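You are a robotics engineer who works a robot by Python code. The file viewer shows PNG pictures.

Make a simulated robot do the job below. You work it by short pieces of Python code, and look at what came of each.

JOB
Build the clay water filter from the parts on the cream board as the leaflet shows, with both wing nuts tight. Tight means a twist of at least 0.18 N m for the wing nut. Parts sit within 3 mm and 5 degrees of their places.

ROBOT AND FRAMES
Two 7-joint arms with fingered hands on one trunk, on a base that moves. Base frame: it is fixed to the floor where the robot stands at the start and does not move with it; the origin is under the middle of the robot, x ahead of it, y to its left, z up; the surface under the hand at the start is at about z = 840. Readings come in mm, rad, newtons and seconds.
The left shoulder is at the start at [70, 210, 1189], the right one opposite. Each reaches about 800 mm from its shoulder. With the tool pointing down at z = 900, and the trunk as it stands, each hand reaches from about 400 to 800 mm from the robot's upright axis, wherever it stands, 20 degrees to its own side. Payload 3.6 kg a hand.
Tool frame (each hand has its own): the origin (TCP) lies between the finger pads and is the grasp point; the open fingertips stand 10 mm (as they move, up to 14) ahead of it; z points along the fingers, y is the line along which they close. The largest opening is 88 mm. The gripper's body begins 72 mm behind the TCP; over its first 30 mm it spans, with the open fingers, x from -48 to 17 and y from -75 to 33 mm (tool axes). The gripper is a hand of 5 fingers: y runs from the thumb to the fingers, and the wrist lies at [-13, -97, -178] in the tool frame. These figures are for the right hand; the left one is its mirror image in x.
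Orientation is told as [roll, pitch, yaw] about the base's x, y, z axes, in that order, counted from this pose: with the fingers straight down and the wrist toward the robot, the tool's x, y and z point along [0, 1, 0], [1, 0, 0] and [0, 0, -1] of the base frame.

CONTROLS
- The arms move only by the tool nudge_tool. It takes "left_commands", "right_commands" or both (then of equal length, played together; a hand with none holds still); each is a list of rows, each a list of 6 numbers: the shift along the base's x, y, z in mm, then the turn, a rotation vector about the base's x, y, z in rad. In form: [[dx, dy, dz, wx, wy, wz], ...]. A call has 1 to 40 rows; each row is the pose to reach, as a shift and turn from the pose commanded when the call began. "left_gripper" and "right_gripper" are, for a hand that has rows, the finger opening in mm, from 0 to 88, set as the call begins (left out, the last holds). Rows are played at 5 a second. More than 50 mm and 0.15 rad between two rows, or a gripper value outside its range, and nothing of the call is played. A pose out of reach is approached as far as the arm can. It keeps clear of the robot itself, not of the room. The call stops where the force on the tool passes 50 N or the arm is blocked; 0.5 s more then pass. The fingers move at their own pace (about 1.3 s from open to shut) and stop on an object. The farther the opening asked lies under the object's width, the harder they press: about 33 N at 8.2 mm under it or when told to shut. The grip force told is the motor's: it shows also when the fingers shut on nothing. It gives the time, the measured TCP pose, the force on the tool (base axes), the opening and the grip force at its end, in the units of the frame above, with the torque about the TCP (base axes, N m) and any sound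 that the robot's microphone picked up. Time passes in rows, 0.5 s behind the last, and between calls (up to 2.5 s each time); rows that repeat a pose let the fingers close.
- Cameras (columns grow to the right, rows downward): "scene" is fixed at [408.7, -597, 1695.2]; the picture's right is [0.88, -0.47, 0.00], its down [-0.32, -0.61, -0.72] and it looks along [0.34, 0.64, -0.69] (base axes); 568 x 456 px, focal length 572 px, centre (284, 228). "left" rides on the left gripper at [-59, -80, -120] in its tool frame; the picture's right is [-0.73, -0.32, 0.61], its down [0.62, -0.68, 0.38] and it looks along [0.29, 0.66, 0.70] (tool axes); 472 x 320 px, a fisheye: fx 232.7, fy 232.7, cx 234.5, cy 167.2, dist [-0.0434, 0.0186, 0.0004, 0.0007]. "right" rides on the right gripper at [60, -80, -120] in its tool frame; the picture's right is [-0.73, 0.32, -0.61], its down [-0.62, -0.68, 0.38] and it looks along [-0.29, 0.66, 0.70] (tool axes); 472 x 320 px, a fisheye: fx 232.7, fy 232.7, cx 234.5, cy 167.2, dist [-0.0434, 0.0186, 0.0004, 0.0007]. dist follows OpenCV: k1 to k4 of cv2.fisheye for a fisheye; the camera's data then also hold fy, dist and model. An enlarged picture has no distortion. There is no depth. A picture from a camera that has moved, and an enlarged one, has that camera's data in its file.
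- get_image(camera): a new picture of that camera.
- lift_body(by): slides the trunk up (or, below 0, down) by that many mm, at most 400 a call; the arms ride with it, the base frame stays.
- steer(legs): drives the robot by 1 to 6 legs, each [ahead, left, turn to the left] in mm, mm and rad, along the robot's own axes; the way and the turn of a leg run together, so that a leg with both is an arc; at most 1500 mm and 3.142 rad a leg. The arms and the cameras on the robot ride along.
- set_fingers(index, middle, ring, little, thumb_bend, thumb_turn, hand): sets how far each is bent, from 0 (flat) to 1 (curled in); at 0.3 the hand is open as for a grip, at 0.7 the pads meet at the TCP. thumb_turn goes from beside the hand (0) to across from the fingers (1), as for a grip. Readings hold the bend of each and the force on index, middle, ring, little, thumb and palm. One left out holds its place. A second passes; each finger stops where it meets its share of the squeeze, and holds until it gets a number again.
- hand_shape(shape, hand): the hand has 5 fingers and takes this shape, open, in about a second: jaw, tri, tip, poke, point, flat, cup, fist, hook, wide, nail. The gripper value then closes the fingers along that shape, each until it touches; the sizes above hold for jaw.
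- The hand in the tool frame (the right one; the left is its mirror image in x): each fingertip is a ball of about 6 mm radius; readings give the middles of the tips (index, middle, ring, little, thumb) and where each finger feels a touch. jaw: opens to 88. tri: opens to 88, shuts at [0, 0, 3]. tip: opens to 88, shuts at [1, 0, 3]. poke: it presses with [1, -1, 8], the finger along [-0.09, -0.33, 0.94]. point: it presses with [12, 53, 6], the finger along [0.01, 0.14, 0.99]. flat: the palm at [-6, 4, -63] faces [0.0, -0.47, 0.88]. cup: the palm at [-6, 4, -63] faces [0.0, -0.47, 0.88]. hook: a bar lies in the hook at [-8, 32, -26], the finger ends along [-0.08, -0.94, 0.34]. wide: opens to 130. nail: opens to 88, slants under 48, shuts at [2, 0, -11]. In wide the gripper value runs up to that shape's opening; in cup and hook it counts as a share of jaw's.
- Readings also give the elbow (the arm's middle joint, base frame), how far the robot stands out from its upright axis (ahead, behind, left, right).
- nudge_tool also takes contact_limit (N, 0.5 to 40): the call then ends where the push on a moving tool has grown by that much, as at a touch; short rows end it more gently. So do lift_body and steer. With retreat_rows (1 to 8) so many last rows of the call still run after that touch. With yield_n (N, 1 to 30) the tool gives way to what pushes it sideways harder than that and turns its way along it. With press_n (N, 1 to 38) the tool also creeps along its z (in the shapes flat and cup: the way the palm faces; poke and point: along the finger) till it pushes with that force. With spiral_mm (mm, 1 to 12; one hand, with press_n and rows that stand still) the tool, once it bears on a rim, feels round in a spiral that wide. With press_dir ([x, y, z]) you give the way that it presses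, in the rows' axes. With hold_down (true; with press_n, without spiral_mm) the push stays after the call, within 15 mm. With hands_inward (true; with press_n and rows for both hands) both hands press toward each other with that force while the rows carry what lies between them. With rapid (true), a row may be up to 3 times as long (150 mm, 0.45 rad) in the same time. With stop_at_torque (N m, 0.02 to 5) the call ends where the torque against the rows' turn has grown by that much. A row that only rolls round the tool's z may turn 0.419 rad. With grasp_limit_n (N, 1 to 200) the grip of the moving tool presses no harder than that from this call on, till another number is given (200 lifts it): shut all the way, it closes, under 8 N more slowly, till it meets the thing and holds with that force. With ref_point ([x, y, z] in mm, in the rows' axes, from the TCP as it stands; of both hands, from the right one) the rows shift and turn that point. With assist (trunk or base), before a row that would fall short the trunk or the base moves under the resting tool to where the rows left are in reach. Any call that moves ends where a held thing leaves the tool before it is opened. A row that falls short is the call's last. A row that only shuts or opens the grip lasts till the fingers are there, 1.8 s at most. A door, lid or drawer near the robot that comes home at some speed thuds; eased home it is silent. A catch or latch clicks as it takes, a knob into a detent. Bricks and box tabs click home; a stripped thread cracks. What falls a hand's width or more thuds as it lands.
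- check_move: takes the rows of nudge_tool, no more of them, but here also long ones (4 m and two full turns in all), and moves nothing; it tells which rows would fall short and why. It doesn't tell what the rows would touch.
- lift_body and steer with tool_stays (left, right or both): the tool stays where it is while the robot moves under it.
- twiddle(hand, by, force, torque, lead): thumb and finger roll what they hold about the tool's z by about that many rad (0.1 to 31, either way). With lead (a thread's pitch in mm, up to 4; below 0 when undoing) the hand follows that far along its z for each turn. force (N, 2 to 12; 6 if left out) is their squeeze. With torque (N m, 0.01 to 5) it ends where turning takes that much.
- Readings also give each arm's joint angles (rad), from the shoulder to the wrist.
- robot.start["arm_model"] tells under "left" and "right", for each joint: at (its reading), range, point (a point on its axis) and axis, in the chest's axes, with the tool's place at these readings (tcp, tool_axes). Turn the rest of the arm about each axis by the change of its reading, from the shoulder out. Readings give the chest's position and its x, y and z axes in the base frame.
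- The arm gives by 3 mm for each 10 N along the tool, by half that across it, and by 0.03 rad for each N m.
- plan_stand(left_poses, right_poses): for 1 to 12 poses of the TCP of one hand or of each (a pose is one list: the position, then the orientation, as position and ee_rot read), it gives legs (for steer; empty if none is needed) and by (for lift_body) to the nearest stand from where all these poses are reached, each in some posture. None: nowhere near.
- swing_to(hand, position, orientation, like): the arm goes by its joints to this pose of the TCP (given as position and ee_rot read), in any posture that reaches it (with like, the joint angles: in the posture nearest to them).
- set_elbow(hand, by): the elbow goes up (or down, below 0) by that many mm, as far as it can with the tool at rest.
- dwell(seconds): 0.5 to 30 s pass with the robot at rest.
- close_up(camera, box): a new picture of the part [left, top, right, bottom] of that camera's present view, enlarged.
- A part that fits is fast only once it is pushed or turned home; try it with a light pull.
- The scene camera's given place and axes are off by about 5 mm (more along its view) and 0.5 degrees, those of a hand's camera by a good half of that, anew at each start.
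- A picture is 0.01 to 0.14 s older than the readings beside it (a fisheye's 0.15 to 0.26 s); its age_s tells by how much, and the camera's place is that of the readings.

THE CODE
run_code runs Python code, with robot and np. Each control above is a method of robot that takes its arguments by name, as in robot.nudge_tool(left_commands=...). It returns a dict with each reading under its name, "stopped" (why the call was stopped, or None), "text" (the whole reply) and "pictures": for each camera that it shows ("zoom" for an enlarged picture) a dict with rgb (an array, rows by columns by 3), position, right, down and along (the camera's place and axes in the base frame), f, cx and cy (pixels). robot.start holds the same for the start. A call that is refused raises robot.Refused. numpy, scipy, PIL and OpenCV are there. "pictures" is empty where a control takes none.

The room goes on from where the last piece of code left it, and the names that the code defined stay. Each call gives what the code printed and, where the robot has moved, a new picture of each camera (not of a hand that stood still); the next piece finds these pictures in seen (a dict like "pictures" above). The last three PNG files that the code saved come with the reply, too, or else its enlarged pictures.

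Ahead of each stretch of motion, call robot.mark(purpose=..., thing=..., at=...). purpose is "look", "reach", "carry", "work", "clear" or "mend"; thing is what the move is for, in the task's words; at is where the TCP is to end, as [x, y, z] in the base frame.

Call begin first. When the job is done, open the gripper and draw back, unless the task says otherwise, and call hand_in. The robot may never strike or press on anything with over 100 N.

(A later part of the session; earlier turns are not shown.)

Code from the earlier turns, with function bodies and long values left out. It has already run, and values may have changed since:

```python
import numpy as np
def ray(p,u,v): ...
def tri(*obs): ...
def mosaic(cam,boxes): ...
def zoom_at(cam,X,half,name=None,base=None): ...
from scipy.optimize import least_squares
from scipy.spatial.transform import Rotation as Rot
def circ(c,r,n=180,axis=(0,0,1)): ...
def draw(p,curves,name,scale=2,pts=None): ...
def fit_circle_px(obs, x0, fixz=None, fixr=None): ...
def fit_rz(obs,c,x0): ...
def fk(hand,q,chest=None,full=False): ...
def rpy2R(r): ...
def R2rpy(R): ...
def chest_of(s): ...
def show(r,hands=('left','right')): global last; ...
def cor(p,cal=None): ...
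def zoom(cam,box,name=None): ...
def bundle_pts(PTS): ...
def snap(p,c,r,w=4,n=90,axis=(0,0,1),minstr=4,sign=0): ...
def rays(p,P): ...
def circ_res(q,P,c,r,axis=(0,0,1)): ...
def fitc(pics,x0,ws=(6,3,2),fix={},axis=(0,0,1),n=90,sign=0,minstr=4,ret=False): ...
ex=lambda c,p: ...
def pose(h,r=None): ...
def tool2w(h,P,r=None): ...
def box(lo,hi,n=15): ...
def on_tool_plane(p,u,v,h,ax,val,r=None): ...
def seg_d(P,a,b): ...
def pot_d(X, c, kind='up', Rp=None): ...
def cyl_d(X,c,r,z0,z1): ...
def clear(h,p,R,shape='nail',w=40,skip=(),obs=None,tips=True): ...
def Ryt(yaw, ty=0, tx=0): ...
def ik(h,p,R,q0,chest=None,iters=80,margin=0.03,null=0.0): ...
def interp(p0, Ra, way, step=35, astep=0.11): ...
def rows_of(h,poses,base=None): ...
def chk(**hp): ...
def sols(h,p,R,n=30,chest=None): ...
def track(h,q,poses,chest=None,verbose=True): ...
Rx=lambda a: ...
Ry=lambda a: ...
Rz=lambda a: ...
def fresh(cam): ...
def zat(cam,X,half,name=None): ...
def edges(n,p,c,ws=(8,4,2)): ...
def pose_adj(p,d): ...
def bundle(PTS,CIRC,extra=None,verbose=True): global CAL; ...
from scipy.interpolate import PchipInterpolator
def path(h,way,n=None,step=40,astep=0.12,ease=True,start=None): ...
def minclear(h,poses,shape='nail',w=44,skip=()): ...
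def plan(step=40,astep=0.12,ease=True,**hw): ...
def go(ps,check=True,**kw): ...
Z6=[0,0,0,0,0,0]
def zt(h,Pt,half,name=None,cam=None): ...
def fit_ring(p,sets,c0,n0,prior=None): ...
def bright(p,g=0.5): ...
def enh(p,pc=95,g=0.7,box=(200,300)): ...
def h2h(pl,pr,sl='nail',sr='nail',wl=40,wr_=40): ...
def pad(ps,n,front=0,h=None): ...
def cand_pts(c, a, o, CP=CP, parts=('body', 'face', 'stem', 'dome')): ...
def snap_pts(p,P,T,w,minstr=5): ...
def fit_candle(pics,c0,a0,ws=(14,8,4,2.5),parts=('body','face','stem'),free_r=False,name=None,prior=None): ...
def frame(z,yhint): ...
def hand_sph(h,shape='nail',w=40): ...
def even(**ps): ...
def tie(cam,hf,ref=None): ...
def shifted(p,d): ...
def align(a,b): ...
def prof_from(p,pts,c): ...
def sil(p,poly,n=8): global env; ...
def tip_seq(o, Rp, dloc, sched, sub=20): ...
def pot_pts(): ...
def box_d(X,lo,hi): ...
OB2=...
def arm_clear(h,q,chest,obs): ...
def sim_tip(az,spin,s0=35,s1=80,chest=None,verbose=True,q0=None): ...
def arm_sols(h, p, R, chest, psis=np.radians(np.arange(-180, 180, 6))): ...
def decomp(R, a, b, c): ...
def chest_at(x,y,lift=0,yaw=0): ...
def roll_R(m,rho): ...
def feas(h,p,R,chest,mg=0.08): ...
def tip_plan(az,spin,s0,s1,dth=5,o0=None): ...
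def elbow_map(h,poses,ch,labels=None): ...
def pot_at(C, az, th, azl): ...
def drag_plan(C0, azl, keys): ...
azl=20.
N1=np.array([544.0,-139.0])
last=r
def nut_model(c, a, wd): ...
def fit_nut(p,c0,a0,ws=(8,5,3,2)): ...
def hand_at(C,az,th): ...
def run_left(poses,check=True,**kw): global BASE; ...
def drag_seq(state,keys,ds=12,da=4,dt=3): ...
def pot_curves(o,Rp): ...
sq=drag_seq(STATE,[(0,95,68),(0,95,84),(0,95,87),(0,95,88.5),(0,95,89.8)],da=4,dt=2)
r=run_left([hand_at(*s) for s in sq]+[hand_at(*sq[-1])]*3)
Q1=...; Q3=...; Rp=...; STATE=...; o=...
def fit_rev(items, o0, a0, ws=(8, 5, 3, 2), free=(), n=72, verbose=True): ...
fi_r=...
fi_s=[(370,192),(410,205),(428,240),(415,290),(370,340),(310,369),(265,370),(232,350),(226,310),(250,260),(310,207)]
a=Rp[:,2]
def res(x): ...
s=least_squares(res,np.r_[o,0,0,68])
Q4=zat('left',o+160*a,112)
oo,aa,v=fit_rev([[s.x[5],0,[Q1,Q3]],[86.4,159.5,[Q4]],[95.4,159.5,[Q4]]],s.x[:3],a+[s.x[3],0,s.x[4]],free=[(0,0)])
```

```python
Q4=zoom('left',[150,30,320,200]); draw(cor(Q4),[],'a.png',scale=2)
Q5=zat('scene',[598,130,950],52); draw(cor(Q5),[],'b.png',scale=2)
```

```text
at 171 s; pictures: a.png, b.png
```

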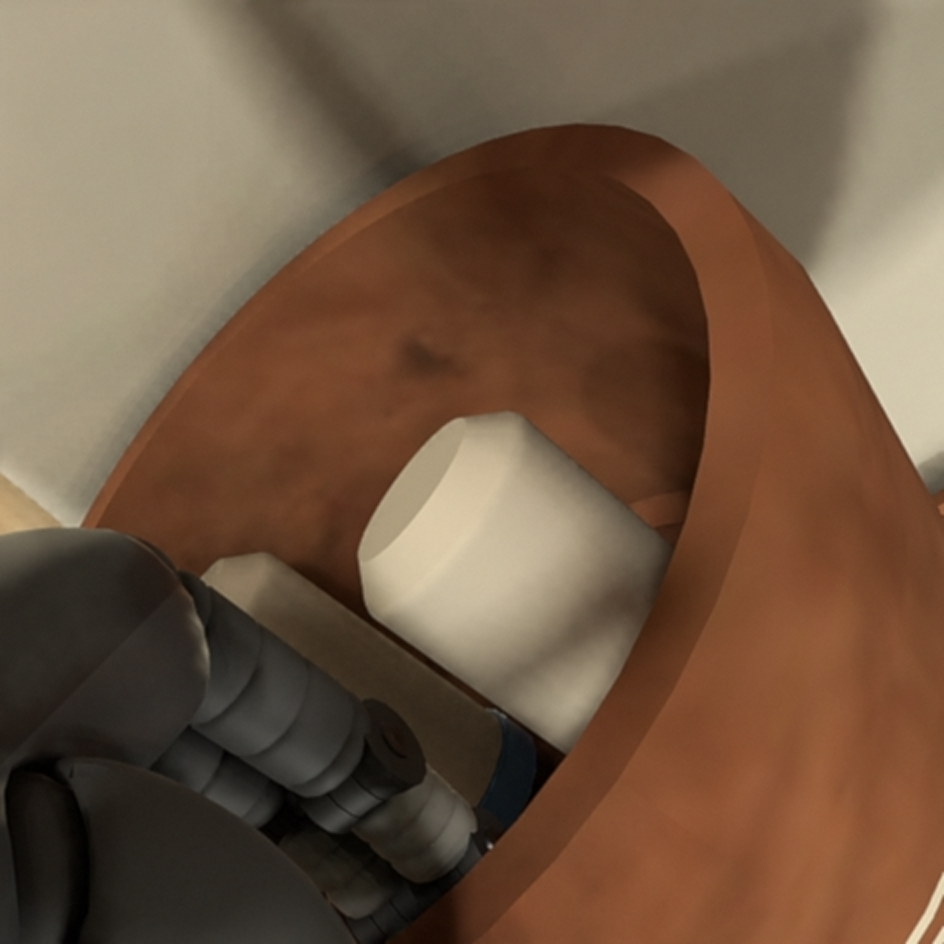

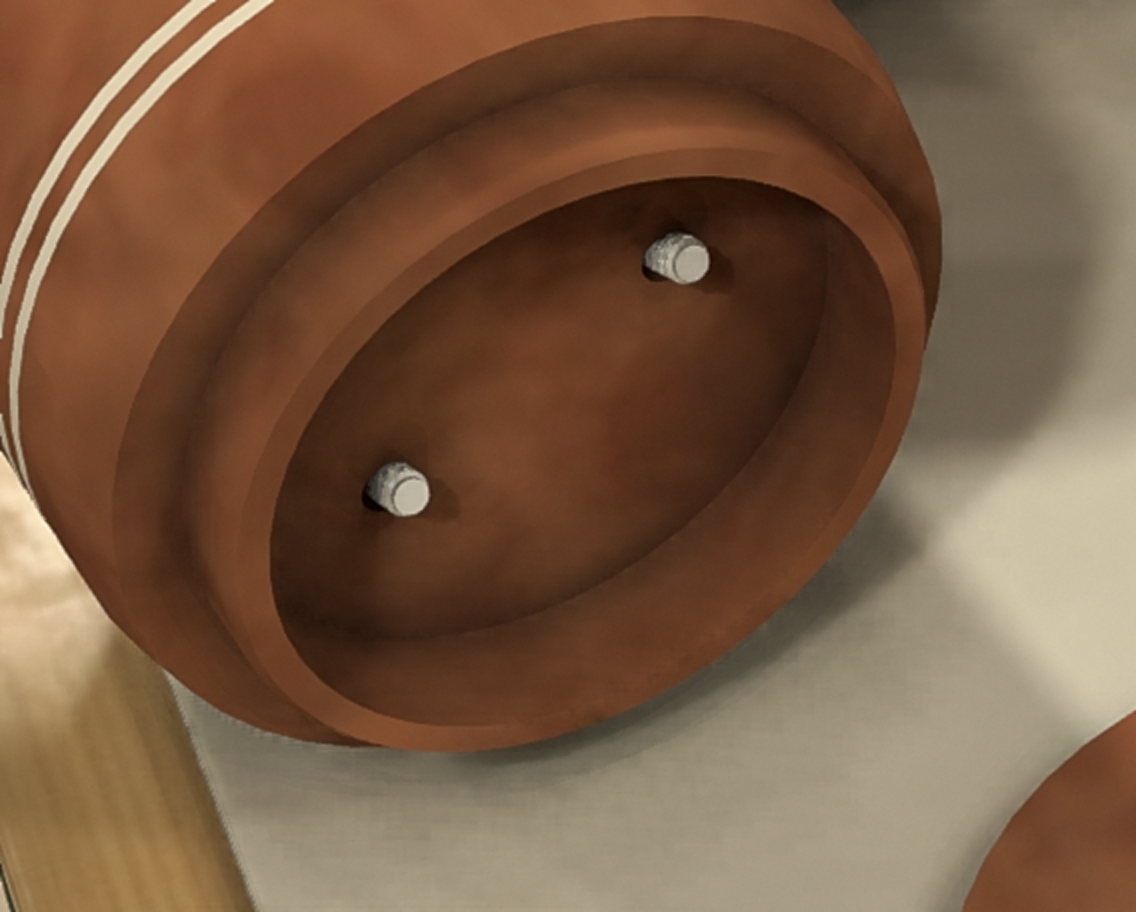

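```python
rim_in=np.array([(640,195),(685,250),(708,320),(708,420),(685,520),(640,635),(570,752),(490,850),(420,915),(520,168),(420,198)])/2
rim_out=np.array([(85,522),(160,405),(250,297),(350,213),(450,158),(580,123),(660,140),(720,182),(765,280),(770,420),(725,580),(640,745),(545,870)])/2
fi5=np.array([(700,177),(800,194),(870,250),(896,340),(870,450),(780,580),(650,675),(450,726),(340,700),(280,620),(272,530),(320,400),(420,295),(560,208)])/2
fo5=np.array([(720,148),(830,175),(900,245),(925,340),(893,460),(790,600),(640,708),(460,751),(330,724),(260,650),(242,560),(290,400),(410,265),(560,180)])/2
sh5=np.array([(680,16),(800,38),(880,90),(560,35),(400,105),(270,205),(160,340),(113,480),(118,590)])/2
ff5=np.array([(828,260),(812,350),(750,460),(640,560),(500,625),(380,640)])/2
def res(x):
    aa=np.array([x[3],1,x[4]]);aa/=np.linalg.norm(aa); o_=x[:3]
    return np.r_[circ_res(cor(Q3),fi_r[:2],o_,x[5],aa),circ_res(cor(Q3),fi_r[5:],o_,x[5],aa),circ_res(cor(Q5),fi5,o_,x[5],aa),circ_res(cor(Q5),fo5,o_,x[6],aa),circ_res(cor(Q5),sh5,o_+x[7]*aa,x[8],aa),
      circ_res(cor(Q4),rim_in,o_+159.5*aa,86.4,aa),circ_res(cor(Q4),rim_out,o_+159.5*aa,95.4,aa),circ_res(cor(Q5),ff5,o_+x[9]*aa,x[5],aa)]
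s=least_squares(res,[600,125,950,-0.12,0.04,72,79,22,93,30],loss='soft_l1',f_scale=0.5);print(s.x.round(3).tolist(),np.abs(s.fun).mean()); print(s.fun.round(1))
oo=s.x[:3];aa=np.array([s.x[3],1,s.x[4]]);aa/=np.linalg.norm(aa)
for n,ob in (('far',[(Q5,691/2,262/2),(Q3,547/2,270/2)]),('near',[(Q5,409/2,495/2),(Q3,618/2,472/2)])):
    X,e=tri(*[(cor(p_),u,v) for p_,u,v in ob]); print(n,X,e,'h',(X-oo)@aa)
```

```text
[601.921, 127.354, 948.725, -0.1, 0.016, 72.403, 78.737, 20.692, 96.539, 30.325] 0.4072961829046718
[ 0.1 -3.4  4.2  0.5  1.3  0.5  0.6  0.7  1.  -0.4 -0.1  0.1 -0.1 -0.5 -0.4 -0.5 -0.5  0.4 -0.6 -0.7 -0.2 -1.1 -0.7  0.2  0.1 -0.2  0.6  0.4  0.3  1.  -0.
 -0.2 -0.9 -1.   0.   0.2 -0.1  0.4 -0.1 -0.6 -0.  -0.4 -0.4  0.5  0.2  0.4  0.1 -0.   0.1  0.1 -0.1  0.  -0.  -0.  -0.1  0.1  0.1 -0.3 -0.2  0.5  0.3 -0.2
  0.3 -0.   0.1 -0.   0.2 -0.1 -0.1 -0.1 -0.1 -0.1  0.1 -0.  -0.1  0.3]
far [635.29 151.   970.92] [0.54, 0.54] h 20.563451984268006
near [566.64 145.02 938.79] [0.12, 0.12] h 20.92186548063404
at 171 s; pictures: none, as the robot has not moved
```

```python
r=robot.nudge_tool(left_commands=[[0,-0.3,-2,0,0,0],[0,-0.6,-4,0,0,0],[0,-0.8,-5.5,0,0,0],[0,-0.8,-5.5,0,0,0],[0,-0.8,-5.5,0,0,0],[0,-0.8,-5.5,0,0,0]]); show(r); print(r['left_mean force'],r['left_fingertips'])
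```

```text
t 171.8 stopped: None
left pos [585.6, 269.0, 1042.1] rot [1.036, 1.563, 2.698] F [-0.7, 4.3, 2.8] M [-0.01, -0.05, 0.0] w 2.2 gf 32.5
   q [1.339, 1.105, -1.775, 1.908, 2.255, -0.618, 1.906] ff [10.4, 19.5, 0.1, 0.1, 32.1, 0.0]
right pos [560.8, -193.2, 990.2] rot [1.29, 0.512, -0.141] F [-0.1, -0.4, -0.3] M [0.02, 0.0, -0.02] w 10.4 gf 5.8
   q [1.122, 1.48, -1.826, 1.58, -0.031, 0.686, 2.918] ff [4.0, 0.0, 0.1, 0.1, 4.7, 0.0]
TEXT: left joints allow a turn about the tool's z of: [2.967, -1.047]
[-0.7, 3.85, 2.78] [[-6.5, 3.4, 2.8], [7.7, 3.2, 2.8], [21.2, -3.7, -54.5], [31.2, -3.9, -58.7], [0.6, -12.9, 2.2]]
at 172 s; pictures: scene, left
```

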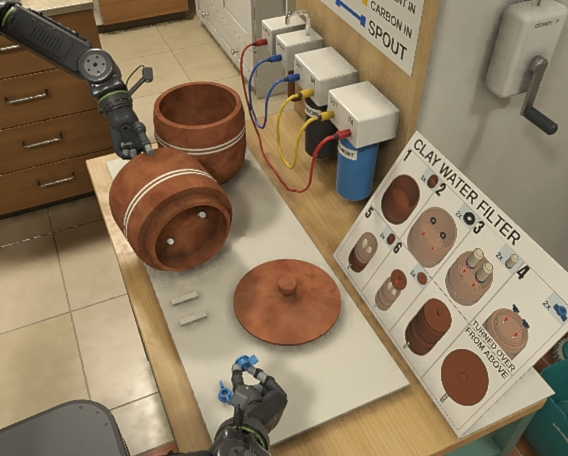

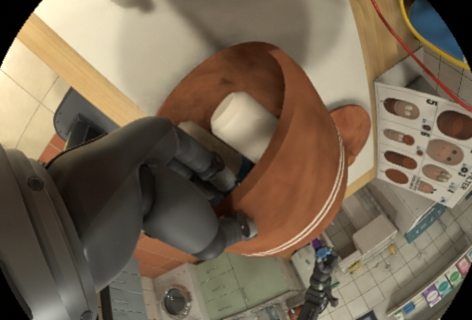

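```python
X3=zt('right',[0,0,3],36,'a.png'); print(last['right_fingertips'],[l for l in last['text'].split('\n') if 'right_touch' in l])
Q4=zoom('left',[150,30,320,200]); Q5=zat('scene',[598,130,950],52); Q3=zat('right',[600,135,950],55)
POTC=dict(fi=72.4,fo=78.7,sh=(96.5,20.7))
oo,aa,v=fit_rev([[72.4,0,[Q5,Q3]],[78.7,0,[Q5]],[96.5,20.7,[Q5,Q3]],[86.4,159.5,[Q4]],[95.4,159.5,[Q4]]],oo,[-0.1,1,0.0],ws=(5,3,2)); print(oo,aa.round(3).tolist())
draw(cor(Q5),[circ(oo,72.4,90,aa),circ(oo,78.7,90,aa),circ(oo+20.7*aa,96.5,90,aa)],'b.png',scale=1)
uu=np.array([0.903,0.079,0.422]);uu-=(uu@aa)*aa;uu/=np.linalg.norm(uu)
hf=oo+37.8*uu; hn=oo-37.8*uu
tl=lambda d:aa*np.cos(np.radians(d))-np.array([0,0,1])*np.sin(np.radians(d))
cf=fit_candle([Q4],hf+35*aa+15*tl(13),tl(13),parts=('body',),ws=(14,8,4,2.5),name='c.png');print(cf)
```

```text
[[0.6, 11.9, 3.5], [-7.7, -1.6, -48.9], [-21.2, -4.4, -55.2], [-30.7, -5.1, -59.7], [0.5, -10.4, 2.8]] ['right_touch: [[2.7, 7.2, 3.4], -, -, -, [2.1, -8.9, 2.7]]']
rh [[72.4, 0.0], [78.7, 0.0], [96.5, 20.7], [86.4, 159.5], [95.4, 159.5]] [(0, 61, 0.49), (0, 36, 0.82), (1, 64, 0.15), (2, 40, 0.28), (2, 46, 0.55), (3, 41, 0.08), (4, 37, 0.09)]
[601.17 128.24 950.22] [-0.097, 0.995, -0.001]
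candle fit: inliers 19 of 19 rb,hc [25.9 11.5]
(array([632.24, 182.61, 972.05]), array([-0.17,  0.96, -0.21]))
at 172 s; pictures: b.png, _t.png, c.png
```

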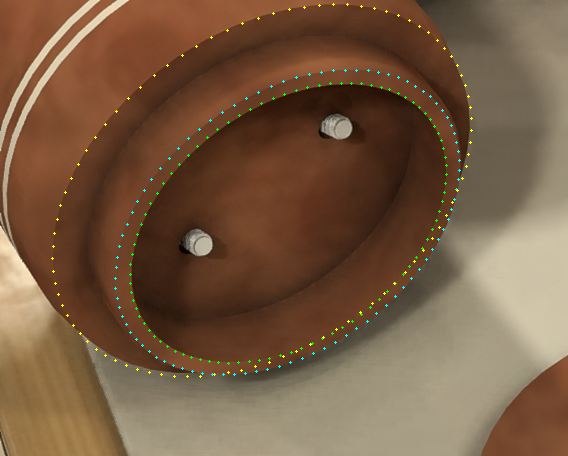

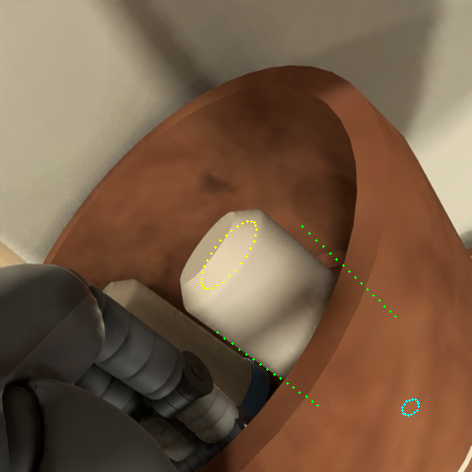

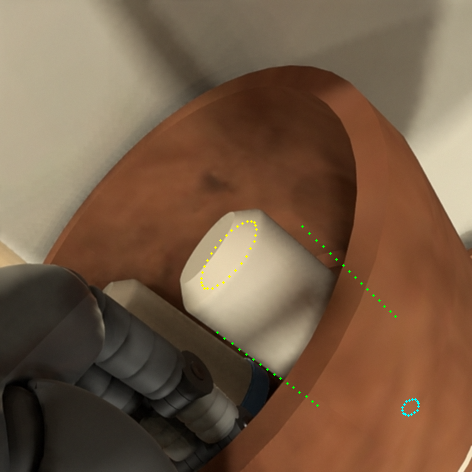

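```python
def ray_sph(p,u,v,c,r):
    o,d=ray(cor(p),u,v); b=(c-o)@d; disc=b*b-(c-o)@(c-o)+r*r
    return [o+d*(b+s*np.sqrt(max(disc,0))) for s in (-1,1)]
tf,_=tri((cor(Q5),341,127),(cor(Q3),273.5,135)); print(tf,_)
tf=np.array([634.6,151.8,971.6]); tn=np.array([566.0,145.8,939.5])
for X in ray_sph(Q4,207,246,tf,125): print('far dome',X,(X-tf)/125,'h',(X-oo)@aa)
dome=np.array([(461,418),(456,455),(420,510),(380,555),(361,560),(368,520),(400,465),(440,427)])/2
print(fit_ring(Q4,[(dome,18,0)],X,(X-tf)/125))
draw(cor(X3),[],'a.png',scale=1); draw(cor(Q3),[circ(oo,72.4,90,aa),[tf],[tn]],'b.png',scale=1)
```

```text
[639.96 160.78 963.99] [2.76, 2.76]
far dome [609.26 265.51 926.29] [-0.2   0.91 -0.36] h 135.86455433097882
far dome [604.44 241.77 890.24] [-0.24  0.72 -0.65] h 112.75102818789114
(array([608.84, 265.25, 925.07]), array([-0.27,  0.67, -0.69]), np.float64(0.2055414352167512))
at 172 s; pictures: a.png, b.png
```

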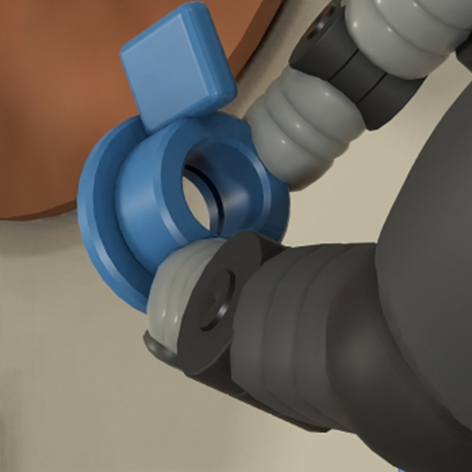

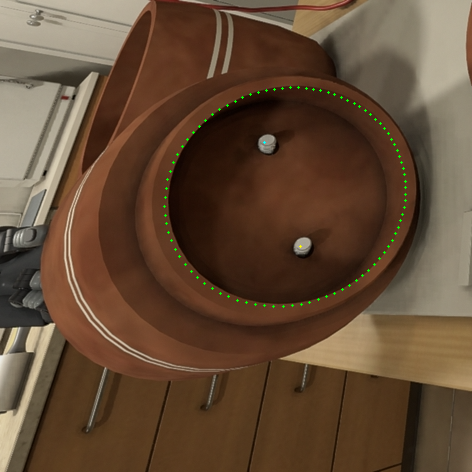

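```python
ch=chest_of(last)
print('now',last['right_joint angles'])
for nm,hh in (('far',hf),('near',hn)):
  for rho in (110,80,50,20,-10,-30):
    s=feas('right',hh+10*aa,roll_R(aa,rho),ch,0.05)
    neg=[t for t in s if t[1][5]<0]; pos=[t for t in s if t[1][5]>=0]
    f=lambda L:(' '.join('%d:(%.1f %.1f %.1f)'%(t[0],t[1][4],t[1][5],t[1][6]) for t in L[::3]))
    print(nm,rho,'NEG',f(neg),' POS',f(pos))
```

```text
now [1.122, 1.48, -1.826, 1.58, -0.031, 0.686, 2.918]
far 110 NEG 5:(-1.7 -1.2 -1.8) 8:(-2.2 -0.9 -1.7) 14:(2.7 -0.8 -0.9) 17:(2.1 -1.0 -0.6) 20:(1.6 -1.3 -0.5)  POS 5:(1.4 1.2 1.3) 8:(0.9 0.9 1.4) 11:(0.3 0.7 1.8) 14:(-0.5 0.8 2.2) 17:(-1.1 1.0 2.5) 20:(-1.5 1.3 2.6)
far 80 NEG 5:(-1.6 -0.9 -1.5) 8:(-2.1 -0.5 -1.4) 12:(2.6 -0.4 -0.2) 15:(1.8 -0.7 0.2) 18:(1.4 -1.0 0.2)  POS 5:(1.5 0.9 1.6) 8:(1.0 0.5 1.8) 11:(-0.1 0.3 2.6) 16:(-1.5 0.8 -2.9) 19:(-1.8 1.1 -2.9)
far 50 NEG 5:(-1.7 -0.5 -1.0) 8:(-2.8 -0.2 -0.2) 11:(1.9 -0.4 1.1) 14:(1.5 -0.8 1.1) 17:(1.2 -1.1 1.0)  POS 5:(1.4 0.5 2.2) 8:(0.4 0.2 2.9) 11:(-1.3 0.4 -2.1) 14:(-1.7 0.8 -2.0) 17:(-2.0 1.1 -2.1)
far 20 NEG 5:(-2.6 -0.4 0.4) 10:(2.0 -0.6 1.6) 13:(1.5 -1.0 1.7) 16:(1.2 -1.4 1.6)  POS 5:(0.5 0.4 -2.8) 8:(-0.7 0.4 -1.8) 11:(-1.4 0.8 -1.5) 14:(-1.7 1.1 -1.5)
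far -10 NEG 7:(2.7 -0.8 1.6) 10:(2.1 -1.0 1.9) 13:(1.7 -1.3 2.0)  POS 5:(0.1 0.8 -1.9) 8:(-0.6 0.9 -1.5) 11:(-1.2 1.1 -1.2)
far -30 NEG 7:(2.8 -1.1 1.8) 10:(2.3 -1.3 2.0)  POS 4:(0.2 1.1 -1.7) 7:(-0.4 1.1 -1.4) 10:(-0.9 1.3 -1.1)
near 110 NEG 5:(-1.7 -1.3 -2.0) 8:(-2.2 -1.0 -1.8) 14:(2.7 -0.8 -1.0) 17:(2.1 -1.0 -0.7) 20:(1.6 -1.4 -0.6)  POS 5:(1.4 1.3 1.1) 8:(0.9 1.0 1.3) 11:(0.3 0.8 1.7) 14:(-0.5 0.8 2.1) 17:(-1.1 1.0 2.4) 20:(-1.5 1.4 2.5)
near 80 NEG 5:(-1.6 -0.9 -1.7) 8:(-2.0 -0.5 -1.6) 12:(2.7 -0.3 -0.4) 15:(1.9 -0.7 0.1) 18:(1.5 -1.0 0.1)  POS 5:(1.6 0.9 1.4) 8:(1.1 0.5 1.5) 11:(0.0 0.3 2.3)
near 50 NEG 5:(-1.5 -0.6 -1.3) 8:(-2.1 -0.2 -1.0) 12:(1.6 -0.4 1.1) 15:(1.3 -0.8 1.0) 18:(1.1 -1.2 0.9)  POS 5:(1.6 0.6 1.8) 8:(1.0 0.2 2.1) 12:(-1.5 0.4 -2.1) 15:(-1.8 0.8 -2.1) 18:(-2.0 1.2 -2.3)
near 20 NEG 5:(-2.2 -0.3 -0.1) 9:(2.0 -0.4 1.6) 12:(1.5 -0.8 1.7) 15:(1.2 -1.2 1.6)  POS 6:(0.4 0.2 -2.9) 9:(-1.2 0.4 -1.6) 12:(-1.6 0.8 -1.5) 15:(-1.9 1.2 -1.5)
near -10 NEG 7:(2.6 -0.6 1.6) 10:(2.0 -0.9 1.9) 13:(1.6 -1.3 2.0)  POS 5:(0.1 0.6 -2.0) 8:(-0.7 0.7 -1.4) 11:(-1.3 1.0 -1.2)
near -30 NEG 7:(2.7 -0.9 1.8) 10:(2.2 -1.2 2.1)  POS 5:(0.0 0.9 -1.6) 8:(-0.6 1.0 -1.2) 11:(-1.1 1.3 -1.0)
at 172 s; pictures: none, as the robot has not moved
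```

```python
def pot_obs(o,a):
    Rp_=frame(a,[0,0,1])
    prof=[np.array([[91,155.5],[93.5,135],[94,80],[91,28],[76,27],[76,4]],float),np.array([[0,35],[88,35]],float)]
    def f(X):
        v=(X-o)@Rp_; P=np.stack([np.hypot(v[:,0],v[:,1]),v[:,2]],1)
        d=np.min([seg_d(P,prof[0][i],prof[0][i+1])-(5 if i<4 else 3.5) for i in range(5)]+[seg_d(P,prof[1][0],prof[1][1])-5],0)
        return d
    return f
OBL=dict(OB2,pot=pot_obs(oo,aa),nut1=lambda X:cyl_d(X,N1,21,850,871))
pT=hf-25*aa; RT=roll_R(aa,100)
s=[t for t in feas('right',pT,RT,ch,0.05) if t[1][5]<0]
q0=np.array(last['right_joint angles'])
for t in s:
    if t[0]<13: continue
    Qs=[q0+k*(t[1]-q0) for k in np.linspace(0,1,15)]; Ps=[fk('right',q,ch) for q in Qs]
    print(t[0],t[1],'hand',min(min((v[0],k) for k,v in clear('right',p_,R_,'nail',14,obs=OBL).items()) for p_,R_ in Ps),'arm',min(min((v,k) for k,v in arm_clear('right',q,ch,OBL).items()) for q in Qs),'zmin',round(min(p_[2] for p_,_ in Ps)),'mid',Ps[7][0].round())
```

```text
13 [ 0.32  0.5  -0.68  1.32  2.68 -0.69 -0.69] hand (-13.9, 'lid') arm (26, 'nut1') zmin 896 mid [717. -86. 930.]
14 [ 0.25  0.41 -0.51  1.32  2.44 -0.75 -0.56] hand (-10.0, 'lid') arm (26, 'nut1') zmin 907 mid [727. -68. 941.]
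15 [ 0.2   0.32 -0.35  1.32  2.23 -0.83 -0.45] hand (-14.9, 'lid') arm (26, 'nut1') zmin 918 mid [737. -52. 952.]
16 [ 0.17  0.22 -0.21  1.32  2.05 -0.92 -0.37] hand (-13.4, 'lid') arm (26, 'nut1') zmin 931 mid [749. -36. 965.]
17 [ 0.16  0.12 -0.06  1.32  1.88 -1.02 -0.32] hand (2.2, 'lid') arm (26, 'nut1') zmin 943 mid [761. -22. 981.]
18 [ 0.16  0.01  0.08  1.32  1.73 -1.13 -0.29] hand (17.2, 'lid') arm (26, 'nut1') zmin 957 mid [ 775.  -10. 1000.]
19 [ 0.18 -0.09  0.22  1.32  1.59 -1.23 -0.28] hand (22.8, 'nut1') arm (26, 'nut1') zmin 966 mid [ 790.   -2. 1023.]
20 [ 0.21 -0.19  0.36  1.32  1.46 -1.34 -0.29] hand (22.8, 'nut1') arm (26, 'nut1') zmin 966 mid [ 806.    2. 1050.]
at 172 s; pictures: none, as the robot has not moved
```

```python
for pT,rho,pit in [((590,-20,1010),60,-0.2),((600,30,1010),50,-0.15),((600,30,1020),35,-0.15),((590,0,1040),70,-0.2)]:
  pT=np.array(pT,float); RT=roll_R(aa+[0,0,pit],rho)
  for t in [t for t in feas('right',pT,RT,ch,0.05) if t[1][5]<0 and t[1][4]>0 and t[0]<18][::2]:
    Qs=[q0+k*(t[1]-q0) for k in np.linspace(0,1,15)]; Ps=[fk('right',q,ch) for q in Qs]
    dev=max(seg_d(np.array([p_ for p_,_ in Ps]),Ps[0][0],Ps[-1][0]))
    print(pT,rho,t[0],t[1],'hand',min(min((v[0],k) for k,v in clear('right',p_,R_,'nail',14,obs=OBL).items()) for p_,R_ in Ps),'zmin',round(min(p_[2] for p_,_ in Ps)),'dev',round(dev))
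```

```text
[ 590.  -20. 1010.] 60 8 [ 0.86  1.25 -1.42  1.84  2.58 -0.35  0.33] hand (87.8, 'nut1') zmin 978 dev 97
[ 590.  -20. 1010.] 60 10 [ 0.25  1.1  -0.63  1.84  1.99 -0.57  0.75] hand (91.6, 'lid') zmin 983 dev 103
[ 590.  -20. 1010.] 60 12 [ 0.05  0.86 -0.24  1.84  1.7  -0.84  0.87] hand (81.6, 'lid') zmin 987 dev 116
[ 590.  -20. 1010.] 60 14 [ 0.01  0.59  0.01  1.84  1.49 -1.13  0.88] hand (78.9, 'lid') zmin 991 dev 133
[ 600.   30. 1010.] 50 8 [ 1.1   1.13 -1.65  1.86  2.34 -0.28  0.81] hand (84.3, 'lid') zmin 991 dev 97
[ 600.   30. 1010.] 50 10 [ 0.52  1.05 -0.92  1.86  1.81 -0.54  1.16] hand (78.8, 'lid') zmin 990 dev 100
[ 600.   30. 1010.] 50 12 [ 0.22  0.84 -0.46  1.86  1.57 -0.82  1.21] hand (69.4, 'lid') zmin 990 dev 111
[ 600.   30. 1010.] 50 14 [ 0.11  0.58 -0.17  1.86  1.39 -1.1   1.18] hand (62.4, 'lid') zmin 991 dev 125
[ 600.   30. 1020.] 35 7 [ 1.52  1.08 -2.08  1.87  2.44 -0.34  1.06] hand (86.1, 'lid') zmin 991 dev 104
[ 600.   30. 1020.] 35 9 [ 0.92  1.12 -1.33  1.87  1.91 -0.58  1.43] hand (85.9, 'lid') zmin 991 dev 109
[ 600.   30. 1020.] 35 11 [ 0.46  0.97 -0.71  1.87  1.64 -0.86  1.52] hand (77.5, 'lid') zmin 991 dev 119
[ 600.   30. 1020.] 35 13 [ 0.25  0.73 -0.33  1.87  1.44 -1.14  1.51] hand (72.3, 'lid') zmin 991 dev 132
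[ 590.    0. 1040.] 70 9 [ 0.54  1.21 -1.01  1.92  2.37 -0.35  0.37] hand (97.7, 'board') zmin 991 dev 95
[ 590.    0. 1040.] 70 11 [ 0.13  1.   -0.42  1.92  1.88 -0.6   0.71] hand (97.7, 'board') zmin 991 dev 101
[ 590.    0. 1040.] 70 13 [ 0.02  0.73 -0.12  1.92  1.63 -0.88  0.78] hand (87.9, 'lid') zmin 991 dev 115
[ 590.    0. 1040.] 70 15 [ 0.01  0.45  0.09  1.92  1.44 -1.18  0.77] hand (88.4, 'lid') zmin 991 dev 131
at 172 s; pictures: none, as the robot has not moved
```

```python
robot.mark(purpose='carry',thing='wing nut',at=[600,30,1010])
pT=np.array([600,30,1010.]);RT=roll_R(aa+[0,0,-0.15],50)
r=robot.swing_to(hand='right',position=list(pT),orientation=list(R2rpy(RT)),like=[0.3,0.9,-0.6,1.86,1.65,-0.7,1.2]); show(r)
X3=zt('right',[0,0,3],36,'a.png'); print(r['right_fingertips'])
robot.mark(purpose='clear',thing='upper pot',at=[585,269,1043])
r=robot.nudge_tool(left_commands=[[0,1.2,1,0,0,0]]); 
r=robot.nudge_tool(left_commands=[Z6],left_gripper=26); show(r)
Q5=zat('scene',[598,130,950],52); Q3=zat('right',[600,135,950],85); Q4=zoom('left',[150,30,320,200])
o2,a2,v=fit_rev([[72.4,0,[Q5,Q3]],[78.7,0,[Q5]],[96.5,20.7,[Q5,Q3]],[86.4,159.5,[Q4]],[95.4,159.5,[Q4]]],oo,aa,ws=(8,5,3,2)); print(o2,a2.round(3).tolist(),oo)
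draw(cor(Q3),[circ(o2,72.4,90,a2),circ(o2+20.7*a2,96.5,90,a2)],'b.png',scale=1)
```

```text
Traceback (most recent call last):
  File "code123", line 4, in <module>
    r=robot.swing_to(hand='right',position=list(pT),orientation=list(R2rpy(RT)),like=[0.3,0.9,-0.6,1.86,1.65,-0.7,1.2]); show(r)
Refused: it found no way there; nothing moved
at 172 s; pictures: scene
```

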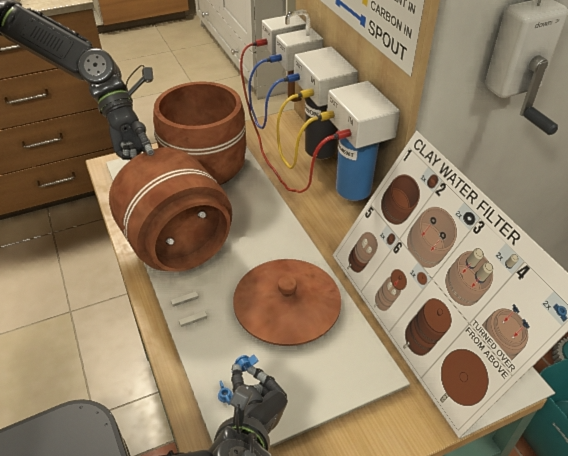

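```python
def tr(*way):
    ps=[];st0=pose('right')
    for w in way: ps.append(w)
    c=robot.check_move(right_commands=rows_of('right',ps)); print(c['text'].split('\n')[0]); return c
pN=hf+10*aa
for rr in ([60,100,60,20,-25],[60,20,-25],[45,10,45,100,50,0,-25],[30,0]):
    print(rr); c=tr(*([(np.array([600,30,1000.]),roll_R(aa,rr[0]))]+[(pN,roll_R(aa,x)) for x in rr]))
print(c.keys())
```

```text
[60, 100, 60, 20, -25]
right hand would fall short: row 5, 6 (row 5: joint 3, 7 at its end (1 is at the shoulder); short by 1.0 mm and 0.105 rad; another posture of the arm reaches the last pose; with assist the robot looks for a place from which the rows are in reach)
[60, 20, -25]
right hand would fall short: row 3, 4 (row 3: joint 3, 7 at its end (1 is at the shoulder); short by 1.0 mm and 0.105 rad; another posture of the arm reaches the last pose; with assist the robot looks for a place from which the rows are in reach)
[45, 10, 45, 100, 50, 0, -25]
right hand would fall short: row 3, 4, 7, 8 (row 3: joint 3, 7 at its end (1 is at the shoulder); short by 2.0 mm and 0.279 rad; another posture of the arm reaches the last pose; with assist the robot looks for a place from which the rows are in reach)
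[30, 0]
right hand would fall short: row 1, 3 (row 1: joint 3, 7 at its end (1 is at the shoulder); short by 124.0 mm and 0.314 rad; another posture of the arm reaches the last pose; with assist the robot looks for a place from which the rows are in reach)
dict_keys(['stopped', 'text', 'right hand would fall short', 'right fingertips at the last pose, as now bent (base frame)', 'pictures'])
at 172 s; pictures: scene
```

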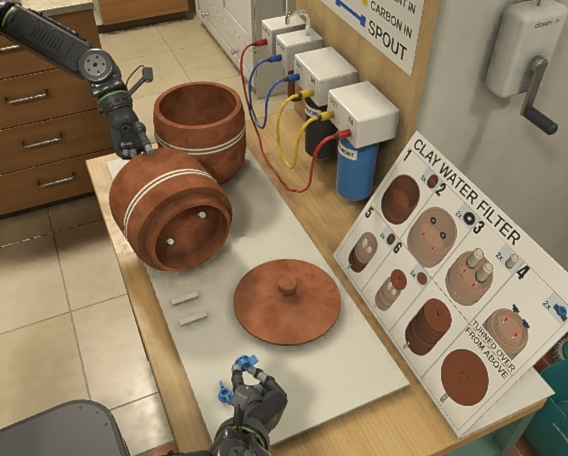

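```python
done=False
for pT,rho,pit,idx in [((595,10,1030),60,-0.2,11),((590,-20,1040),70,-0.2,11),((585,-60,1050),60,-0.25,10),((575,-120,1060),60,-0.25,10),((570,-150,1100),60,-0.25,10)]:
    pT=np.array(pT,float); RT=roll_R(aa+[0,0,pit],rho)
    s=[t for t in feas('right',pT,RT,ch,0.05) if t[1][5]<0 and t[1][4]>0]; t=min(s,key=lambda t:abs(t[0]-idx))
    try:
        robot.mark(purpose='carry',thing='wing nut',at=list(pT))
        r=robot.swing_to(hand='right',position=list(pT),orientation=list(R2rpy(RT)),like=list(map(float,t[1]))); show(r); done=True; break
    except robot.Refused as e: print(pT,t[1],e)
if done: X3=zt('right',[0,0,3],36,'a.png'); print(r['right_fingertips'])
```

```text
[ 595.   10. 1030.] [ 0.23  1.   -0.52  1.91  1.72 -0.65  1.01] it found no way there; nothing moved
[ 590.  -20. 1040.] [ 0.09  1.   -0.35  1.89  1.94 -0.65  0.64] it found no way there; nothing moved
[ 585.  -60. 1050.] [ 0.12  1.19 -0.37  1.9   1.99 -0.69  0.8 ] it found no way there; nothing moved
[ 575. -120. 1060.] [-0.11  1.2  -0.08  1.81  2.13 -0.85  0.64] it found no way there; nothing moved
[ 570. -150. 1100.] [-0.23  1.26  0.14  1.8   2.21 -0.95  0.65] it found no way there; nothing moved
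at 172 s; pictures: scene
```

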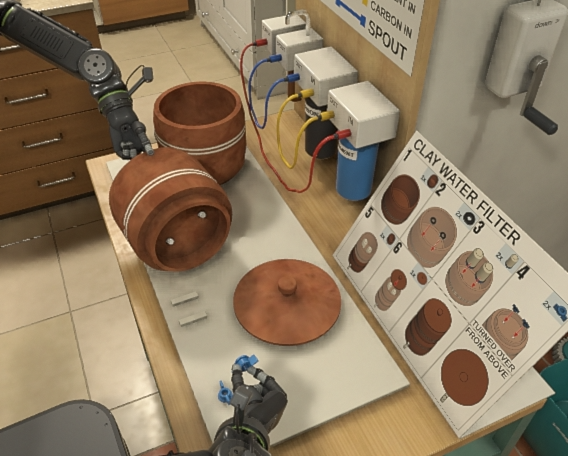

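```python
P0,Rr0=fk('right',q0,ch); pR,RR_=pose('right'); offp=pR-P0; offR=RR_@Rr0.T
pT=np.array([600,30,1010.]);RT=roll_R(aa+[0,0,-0.15],50)
res_=[]
for idx in (8,9,10,11):
  s=[t for t in feas('right',pT,RT,ch,0.05) if t[1][5]<0 and t[1][4]>0]; qT=min(s,key=lambda t:abs(t[0]-idx))[1]
  for q5m,q6m in ((1.5,0.35),(1.9,0.35),(1.2,0.3)):
    W=np.array([q0[4:],[0.7*q5m,0.45,2.85-0.7*q5m],[q5m,q6m*0.6,2.8-q5m],[q5m+0.05,-0.25,2.8-q5m],qT[4:]])
    f=PchipInterpolator([0,0.35,0.6,0.82,1],W); ts=np.linspace(0,1,19)[1:]
    Qs=[np.r_[q0[:4]+t*(qT[:4]-q0[:4]),f(t)] for t in ts]; Ps=[(fk('right',q,ch)[0]+offp,offR@fk('right',q,ch)[1]) for q in Qs]
    test=[(pN,roll_R(aa,x)) for x in (60,100,60,20,-20)]
    c=robot.check_move(right_commands=rows_of('right',Ps+test))
    dev=max(seg_d(np.array([p_ for p_,_ in Ps]),pR,Ps[-1][0]))
    print(idx,q5m,round(dev),min(min((v[0],k) for k,v in clear('right',p_,R_,'nail',14,obs=OBL).items()) for p_,R_ in Ps),c['text'].split('\n')[0][:130]); res_.append(Ps)
```

```text
8 1.5 110 (75.1, 'lid') every row is in reach
8 1.9 125 (79.2, 'lid') every row is in reach
8 1.2 95 (72.7, 'lid') every row is in reach
9 1.5 119 (77.1, 'lid') every row is in reach
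9 1.9 133 (85.2, 'lid') every row is in reach
9 1.2 105 (73.1, 'lid') every row is in reach
10 1.5 128 (80.1, 'lid') every row is in reach
10 1.9 141 (91.8, 'lid') every row is in reach
10 1.2 114 (75.1, 'lid') every row is in reach
11 1.5 137 (84.7, 'lid') every row is in reach
11 1.9 149 (91.8, 'lid') every row is in reach
11 1.2 124 (80.1, 'lid') every row is in reach
at 172 s; pictures: scene
```

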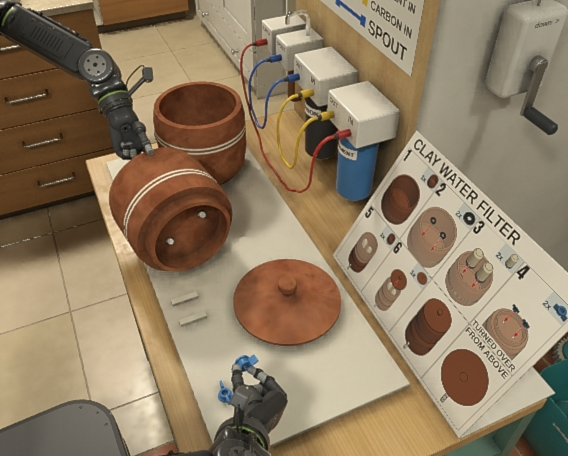

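```python
Ps=res_[2]; al=[pose('right')]+Ps
print(max(np.linalg.norm(al[i+1][0]-al[i][0]) for i in range(len(Ps))),max(Rot.from_matrix(al[i+1][1]@al[i][1].T).magnitude() for i in range(len(Ps))))
robot.mark(purpose='carry',thing='wing nut',at=[600,30,1010])
r=go({'right':Ps})
X3=zt('right',[0,0,3],36,'a.png'); print(r['right_fingertips'])
tr(*[(pN,roll_R(aa,x)) for x in (60,105,60,20,-25)]);
```

```text
42.057733151992174 0.18641073500937902
Traceback (most recent call last):
  File "code127", line 5, in <module>
    r=go({'right':Ps})
  File "code30", line 34, in go
    r=robot.nudge_tool(**a,**kw); show(r,list(ps)); return r
Refused: row 17 steps farther than a row can; nothing moved
at 172 s; pictures: scene
```

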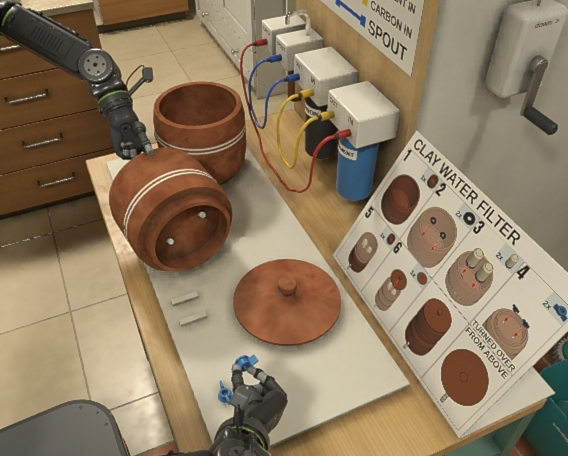

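```python
Ps=path('right',res_[2],step=30,astep=0.1); print(len(Ps))
c=robot.check_move(right_commands=rows_of('right',Ps+test)); print(c['text'].split('\n')[0])
if 'every row' in c['text']:
    r=go({'right':Ps})
    X3=zt('right',[0,0,3],36,'a.png'); print(r['right_fingertips'])
    tr(*[(pN,roll_R(aa,x)) for x in (60,105,60,20,-25)]);
```

```text
18
every row is in reach
t 176.0 stopped: None
right pos [601.7, 30.3, 1008.4] rot [1.37, 0.688, -0.034] F [1.8, 0.0, 0.1] M [-0.02, 0.01, 0.03] w 8.7 gf 11.8
   q [1.738, 0.944, -2.517, 1.866, 0.916, 0.3, 2.459] ff [7.9, 0.1, 0.1, 0.1, 7.8, 0.1]
TEXT: right joints allow a turn about the tool's z of: [0.0, -1.745]
[[0.9, 5.7, 1.1], [-7.7, -1.6, -48.9], [-21.2, -4.4, -55.2], [-30.7, -5.1, -59.7], [3.1, -4.7, 1.2]]
right hand would fall short: row 4, 5 (row 4: joint 3, 7 at its end (1 is at the shoulder); short by 1.0 mm and 0.122 rad; another posture of the arm reaches the last pose; with assist the robot looks for a place from which the rows are in reach)
at 176 s; pictures: scene, right, left, a.png
```

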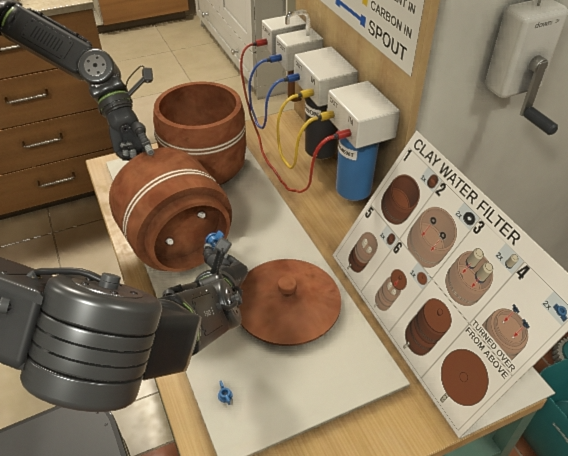

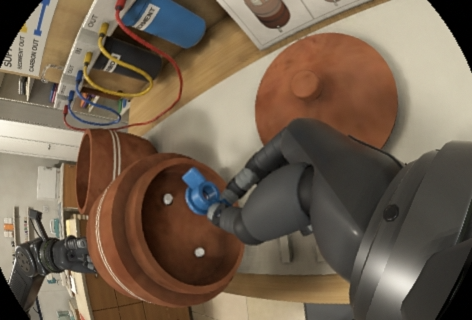

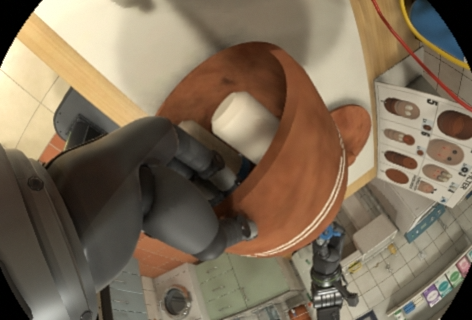

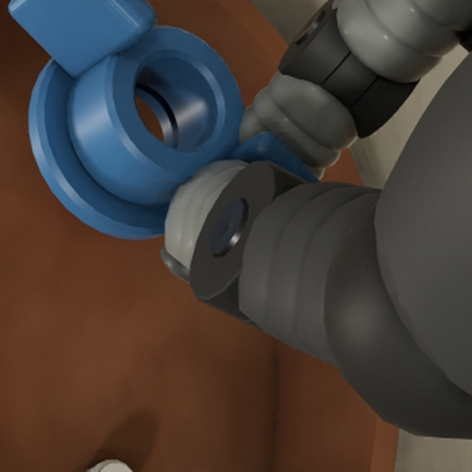

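```python
pR,RR_=pose('right')
X3=zt('right',[8,3,3],40); Y1=zt('right',[8,3,3],38,cam='scene')
draw(cor(X3),[],'a.png',scale=2); draw(cor(Y1),[],'b.png',scale=2)
print([l for l in last['text'].split('\n') if 'right_touch' in l])
```

```text
['right_touch: [[2.4, 2.3, 2.0], -, -, -, [2.7, -2.7, 1.0]]']
at 176 s; pictures: a.png, b.png
```

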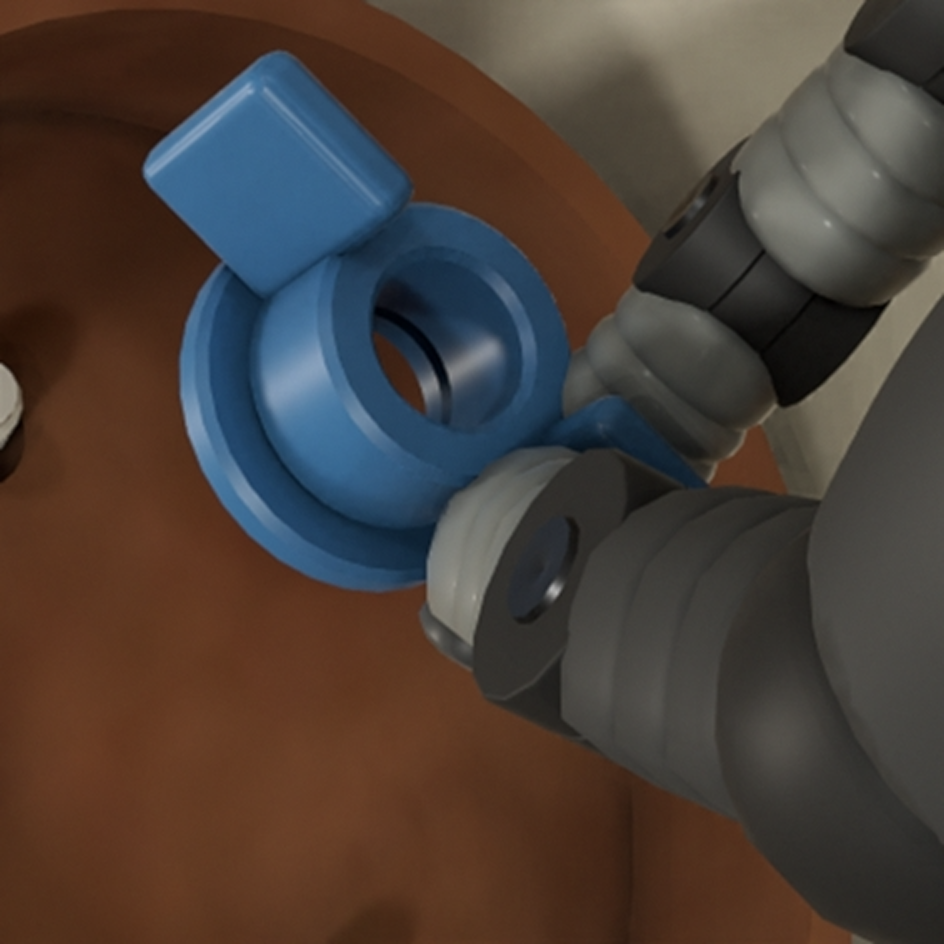

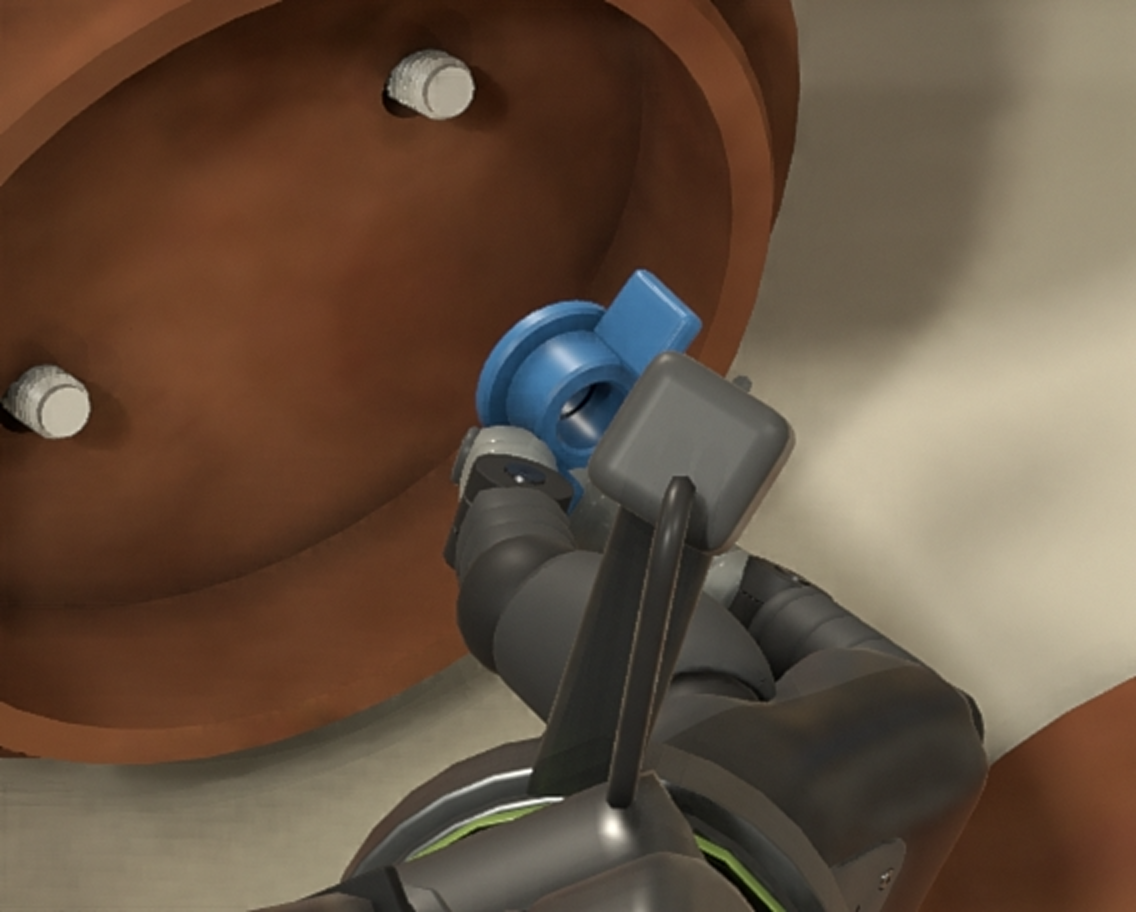

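```python
h2=lambda L:np.array(L,float)/2
sets=[(h2([(338,258),(331,310),(345,370),(385,428),(430,460),(465,468)]),8.45,0),(h2([(425,203),(480,220),(530,265),(562,325),(569,375)]),9,0.4),
 (h2([(430,246),(480,262),(522,310),(535,365),(520,412),(465,432),(410,403),(376,345),(378,280)]),5.6,0),(h2([(262,300),(250,360),(270,440),(320,500),(380,525),(420,527)]),9,11),(h2([(182,350),(186,420),(230,510),(300,570),(380,591)]),12,13)]
c,n_,e=fit_ring(X3,sets,pR+RR_@[12,3,-1],-RR_[:,2]); ctop=RR_.T@(c-pR); nt=RR_.T@n_; print(ctop,nt,e)
print('two views',[RR_.T@(x-pR) if i==0 else x for i,x in enumerate(tri((cor(X3),452/2,338/2),(cor(Y1),591/2,415/2)))])
o_,d_=ray(cor(X3),277/2,62/2); X=o_+d_*((c+3.5*n_-o_)@n_)/(d_@n_); wd=RR_.T@(X-c-3.5*n_); print(wd,np.degrees(np.arctan2(wd[0],wd[1])))
wdw=RR_@wd/np.linalg.norm(wd)
draw(cor(X3),nut_model(c-13.5*n_,n_,wdw),'a.png')
```

```text
[12.73  9.04  4.8 ] [ 0.05  0.03 -1.  ] 0.32563012661357604
two views [array([ 3.15, 27.06, 31.85]), [0.02, 0.02]]
[18.81  5.92  1.  ] 72.51672141093518
at 176 s; pictures: a.png
```

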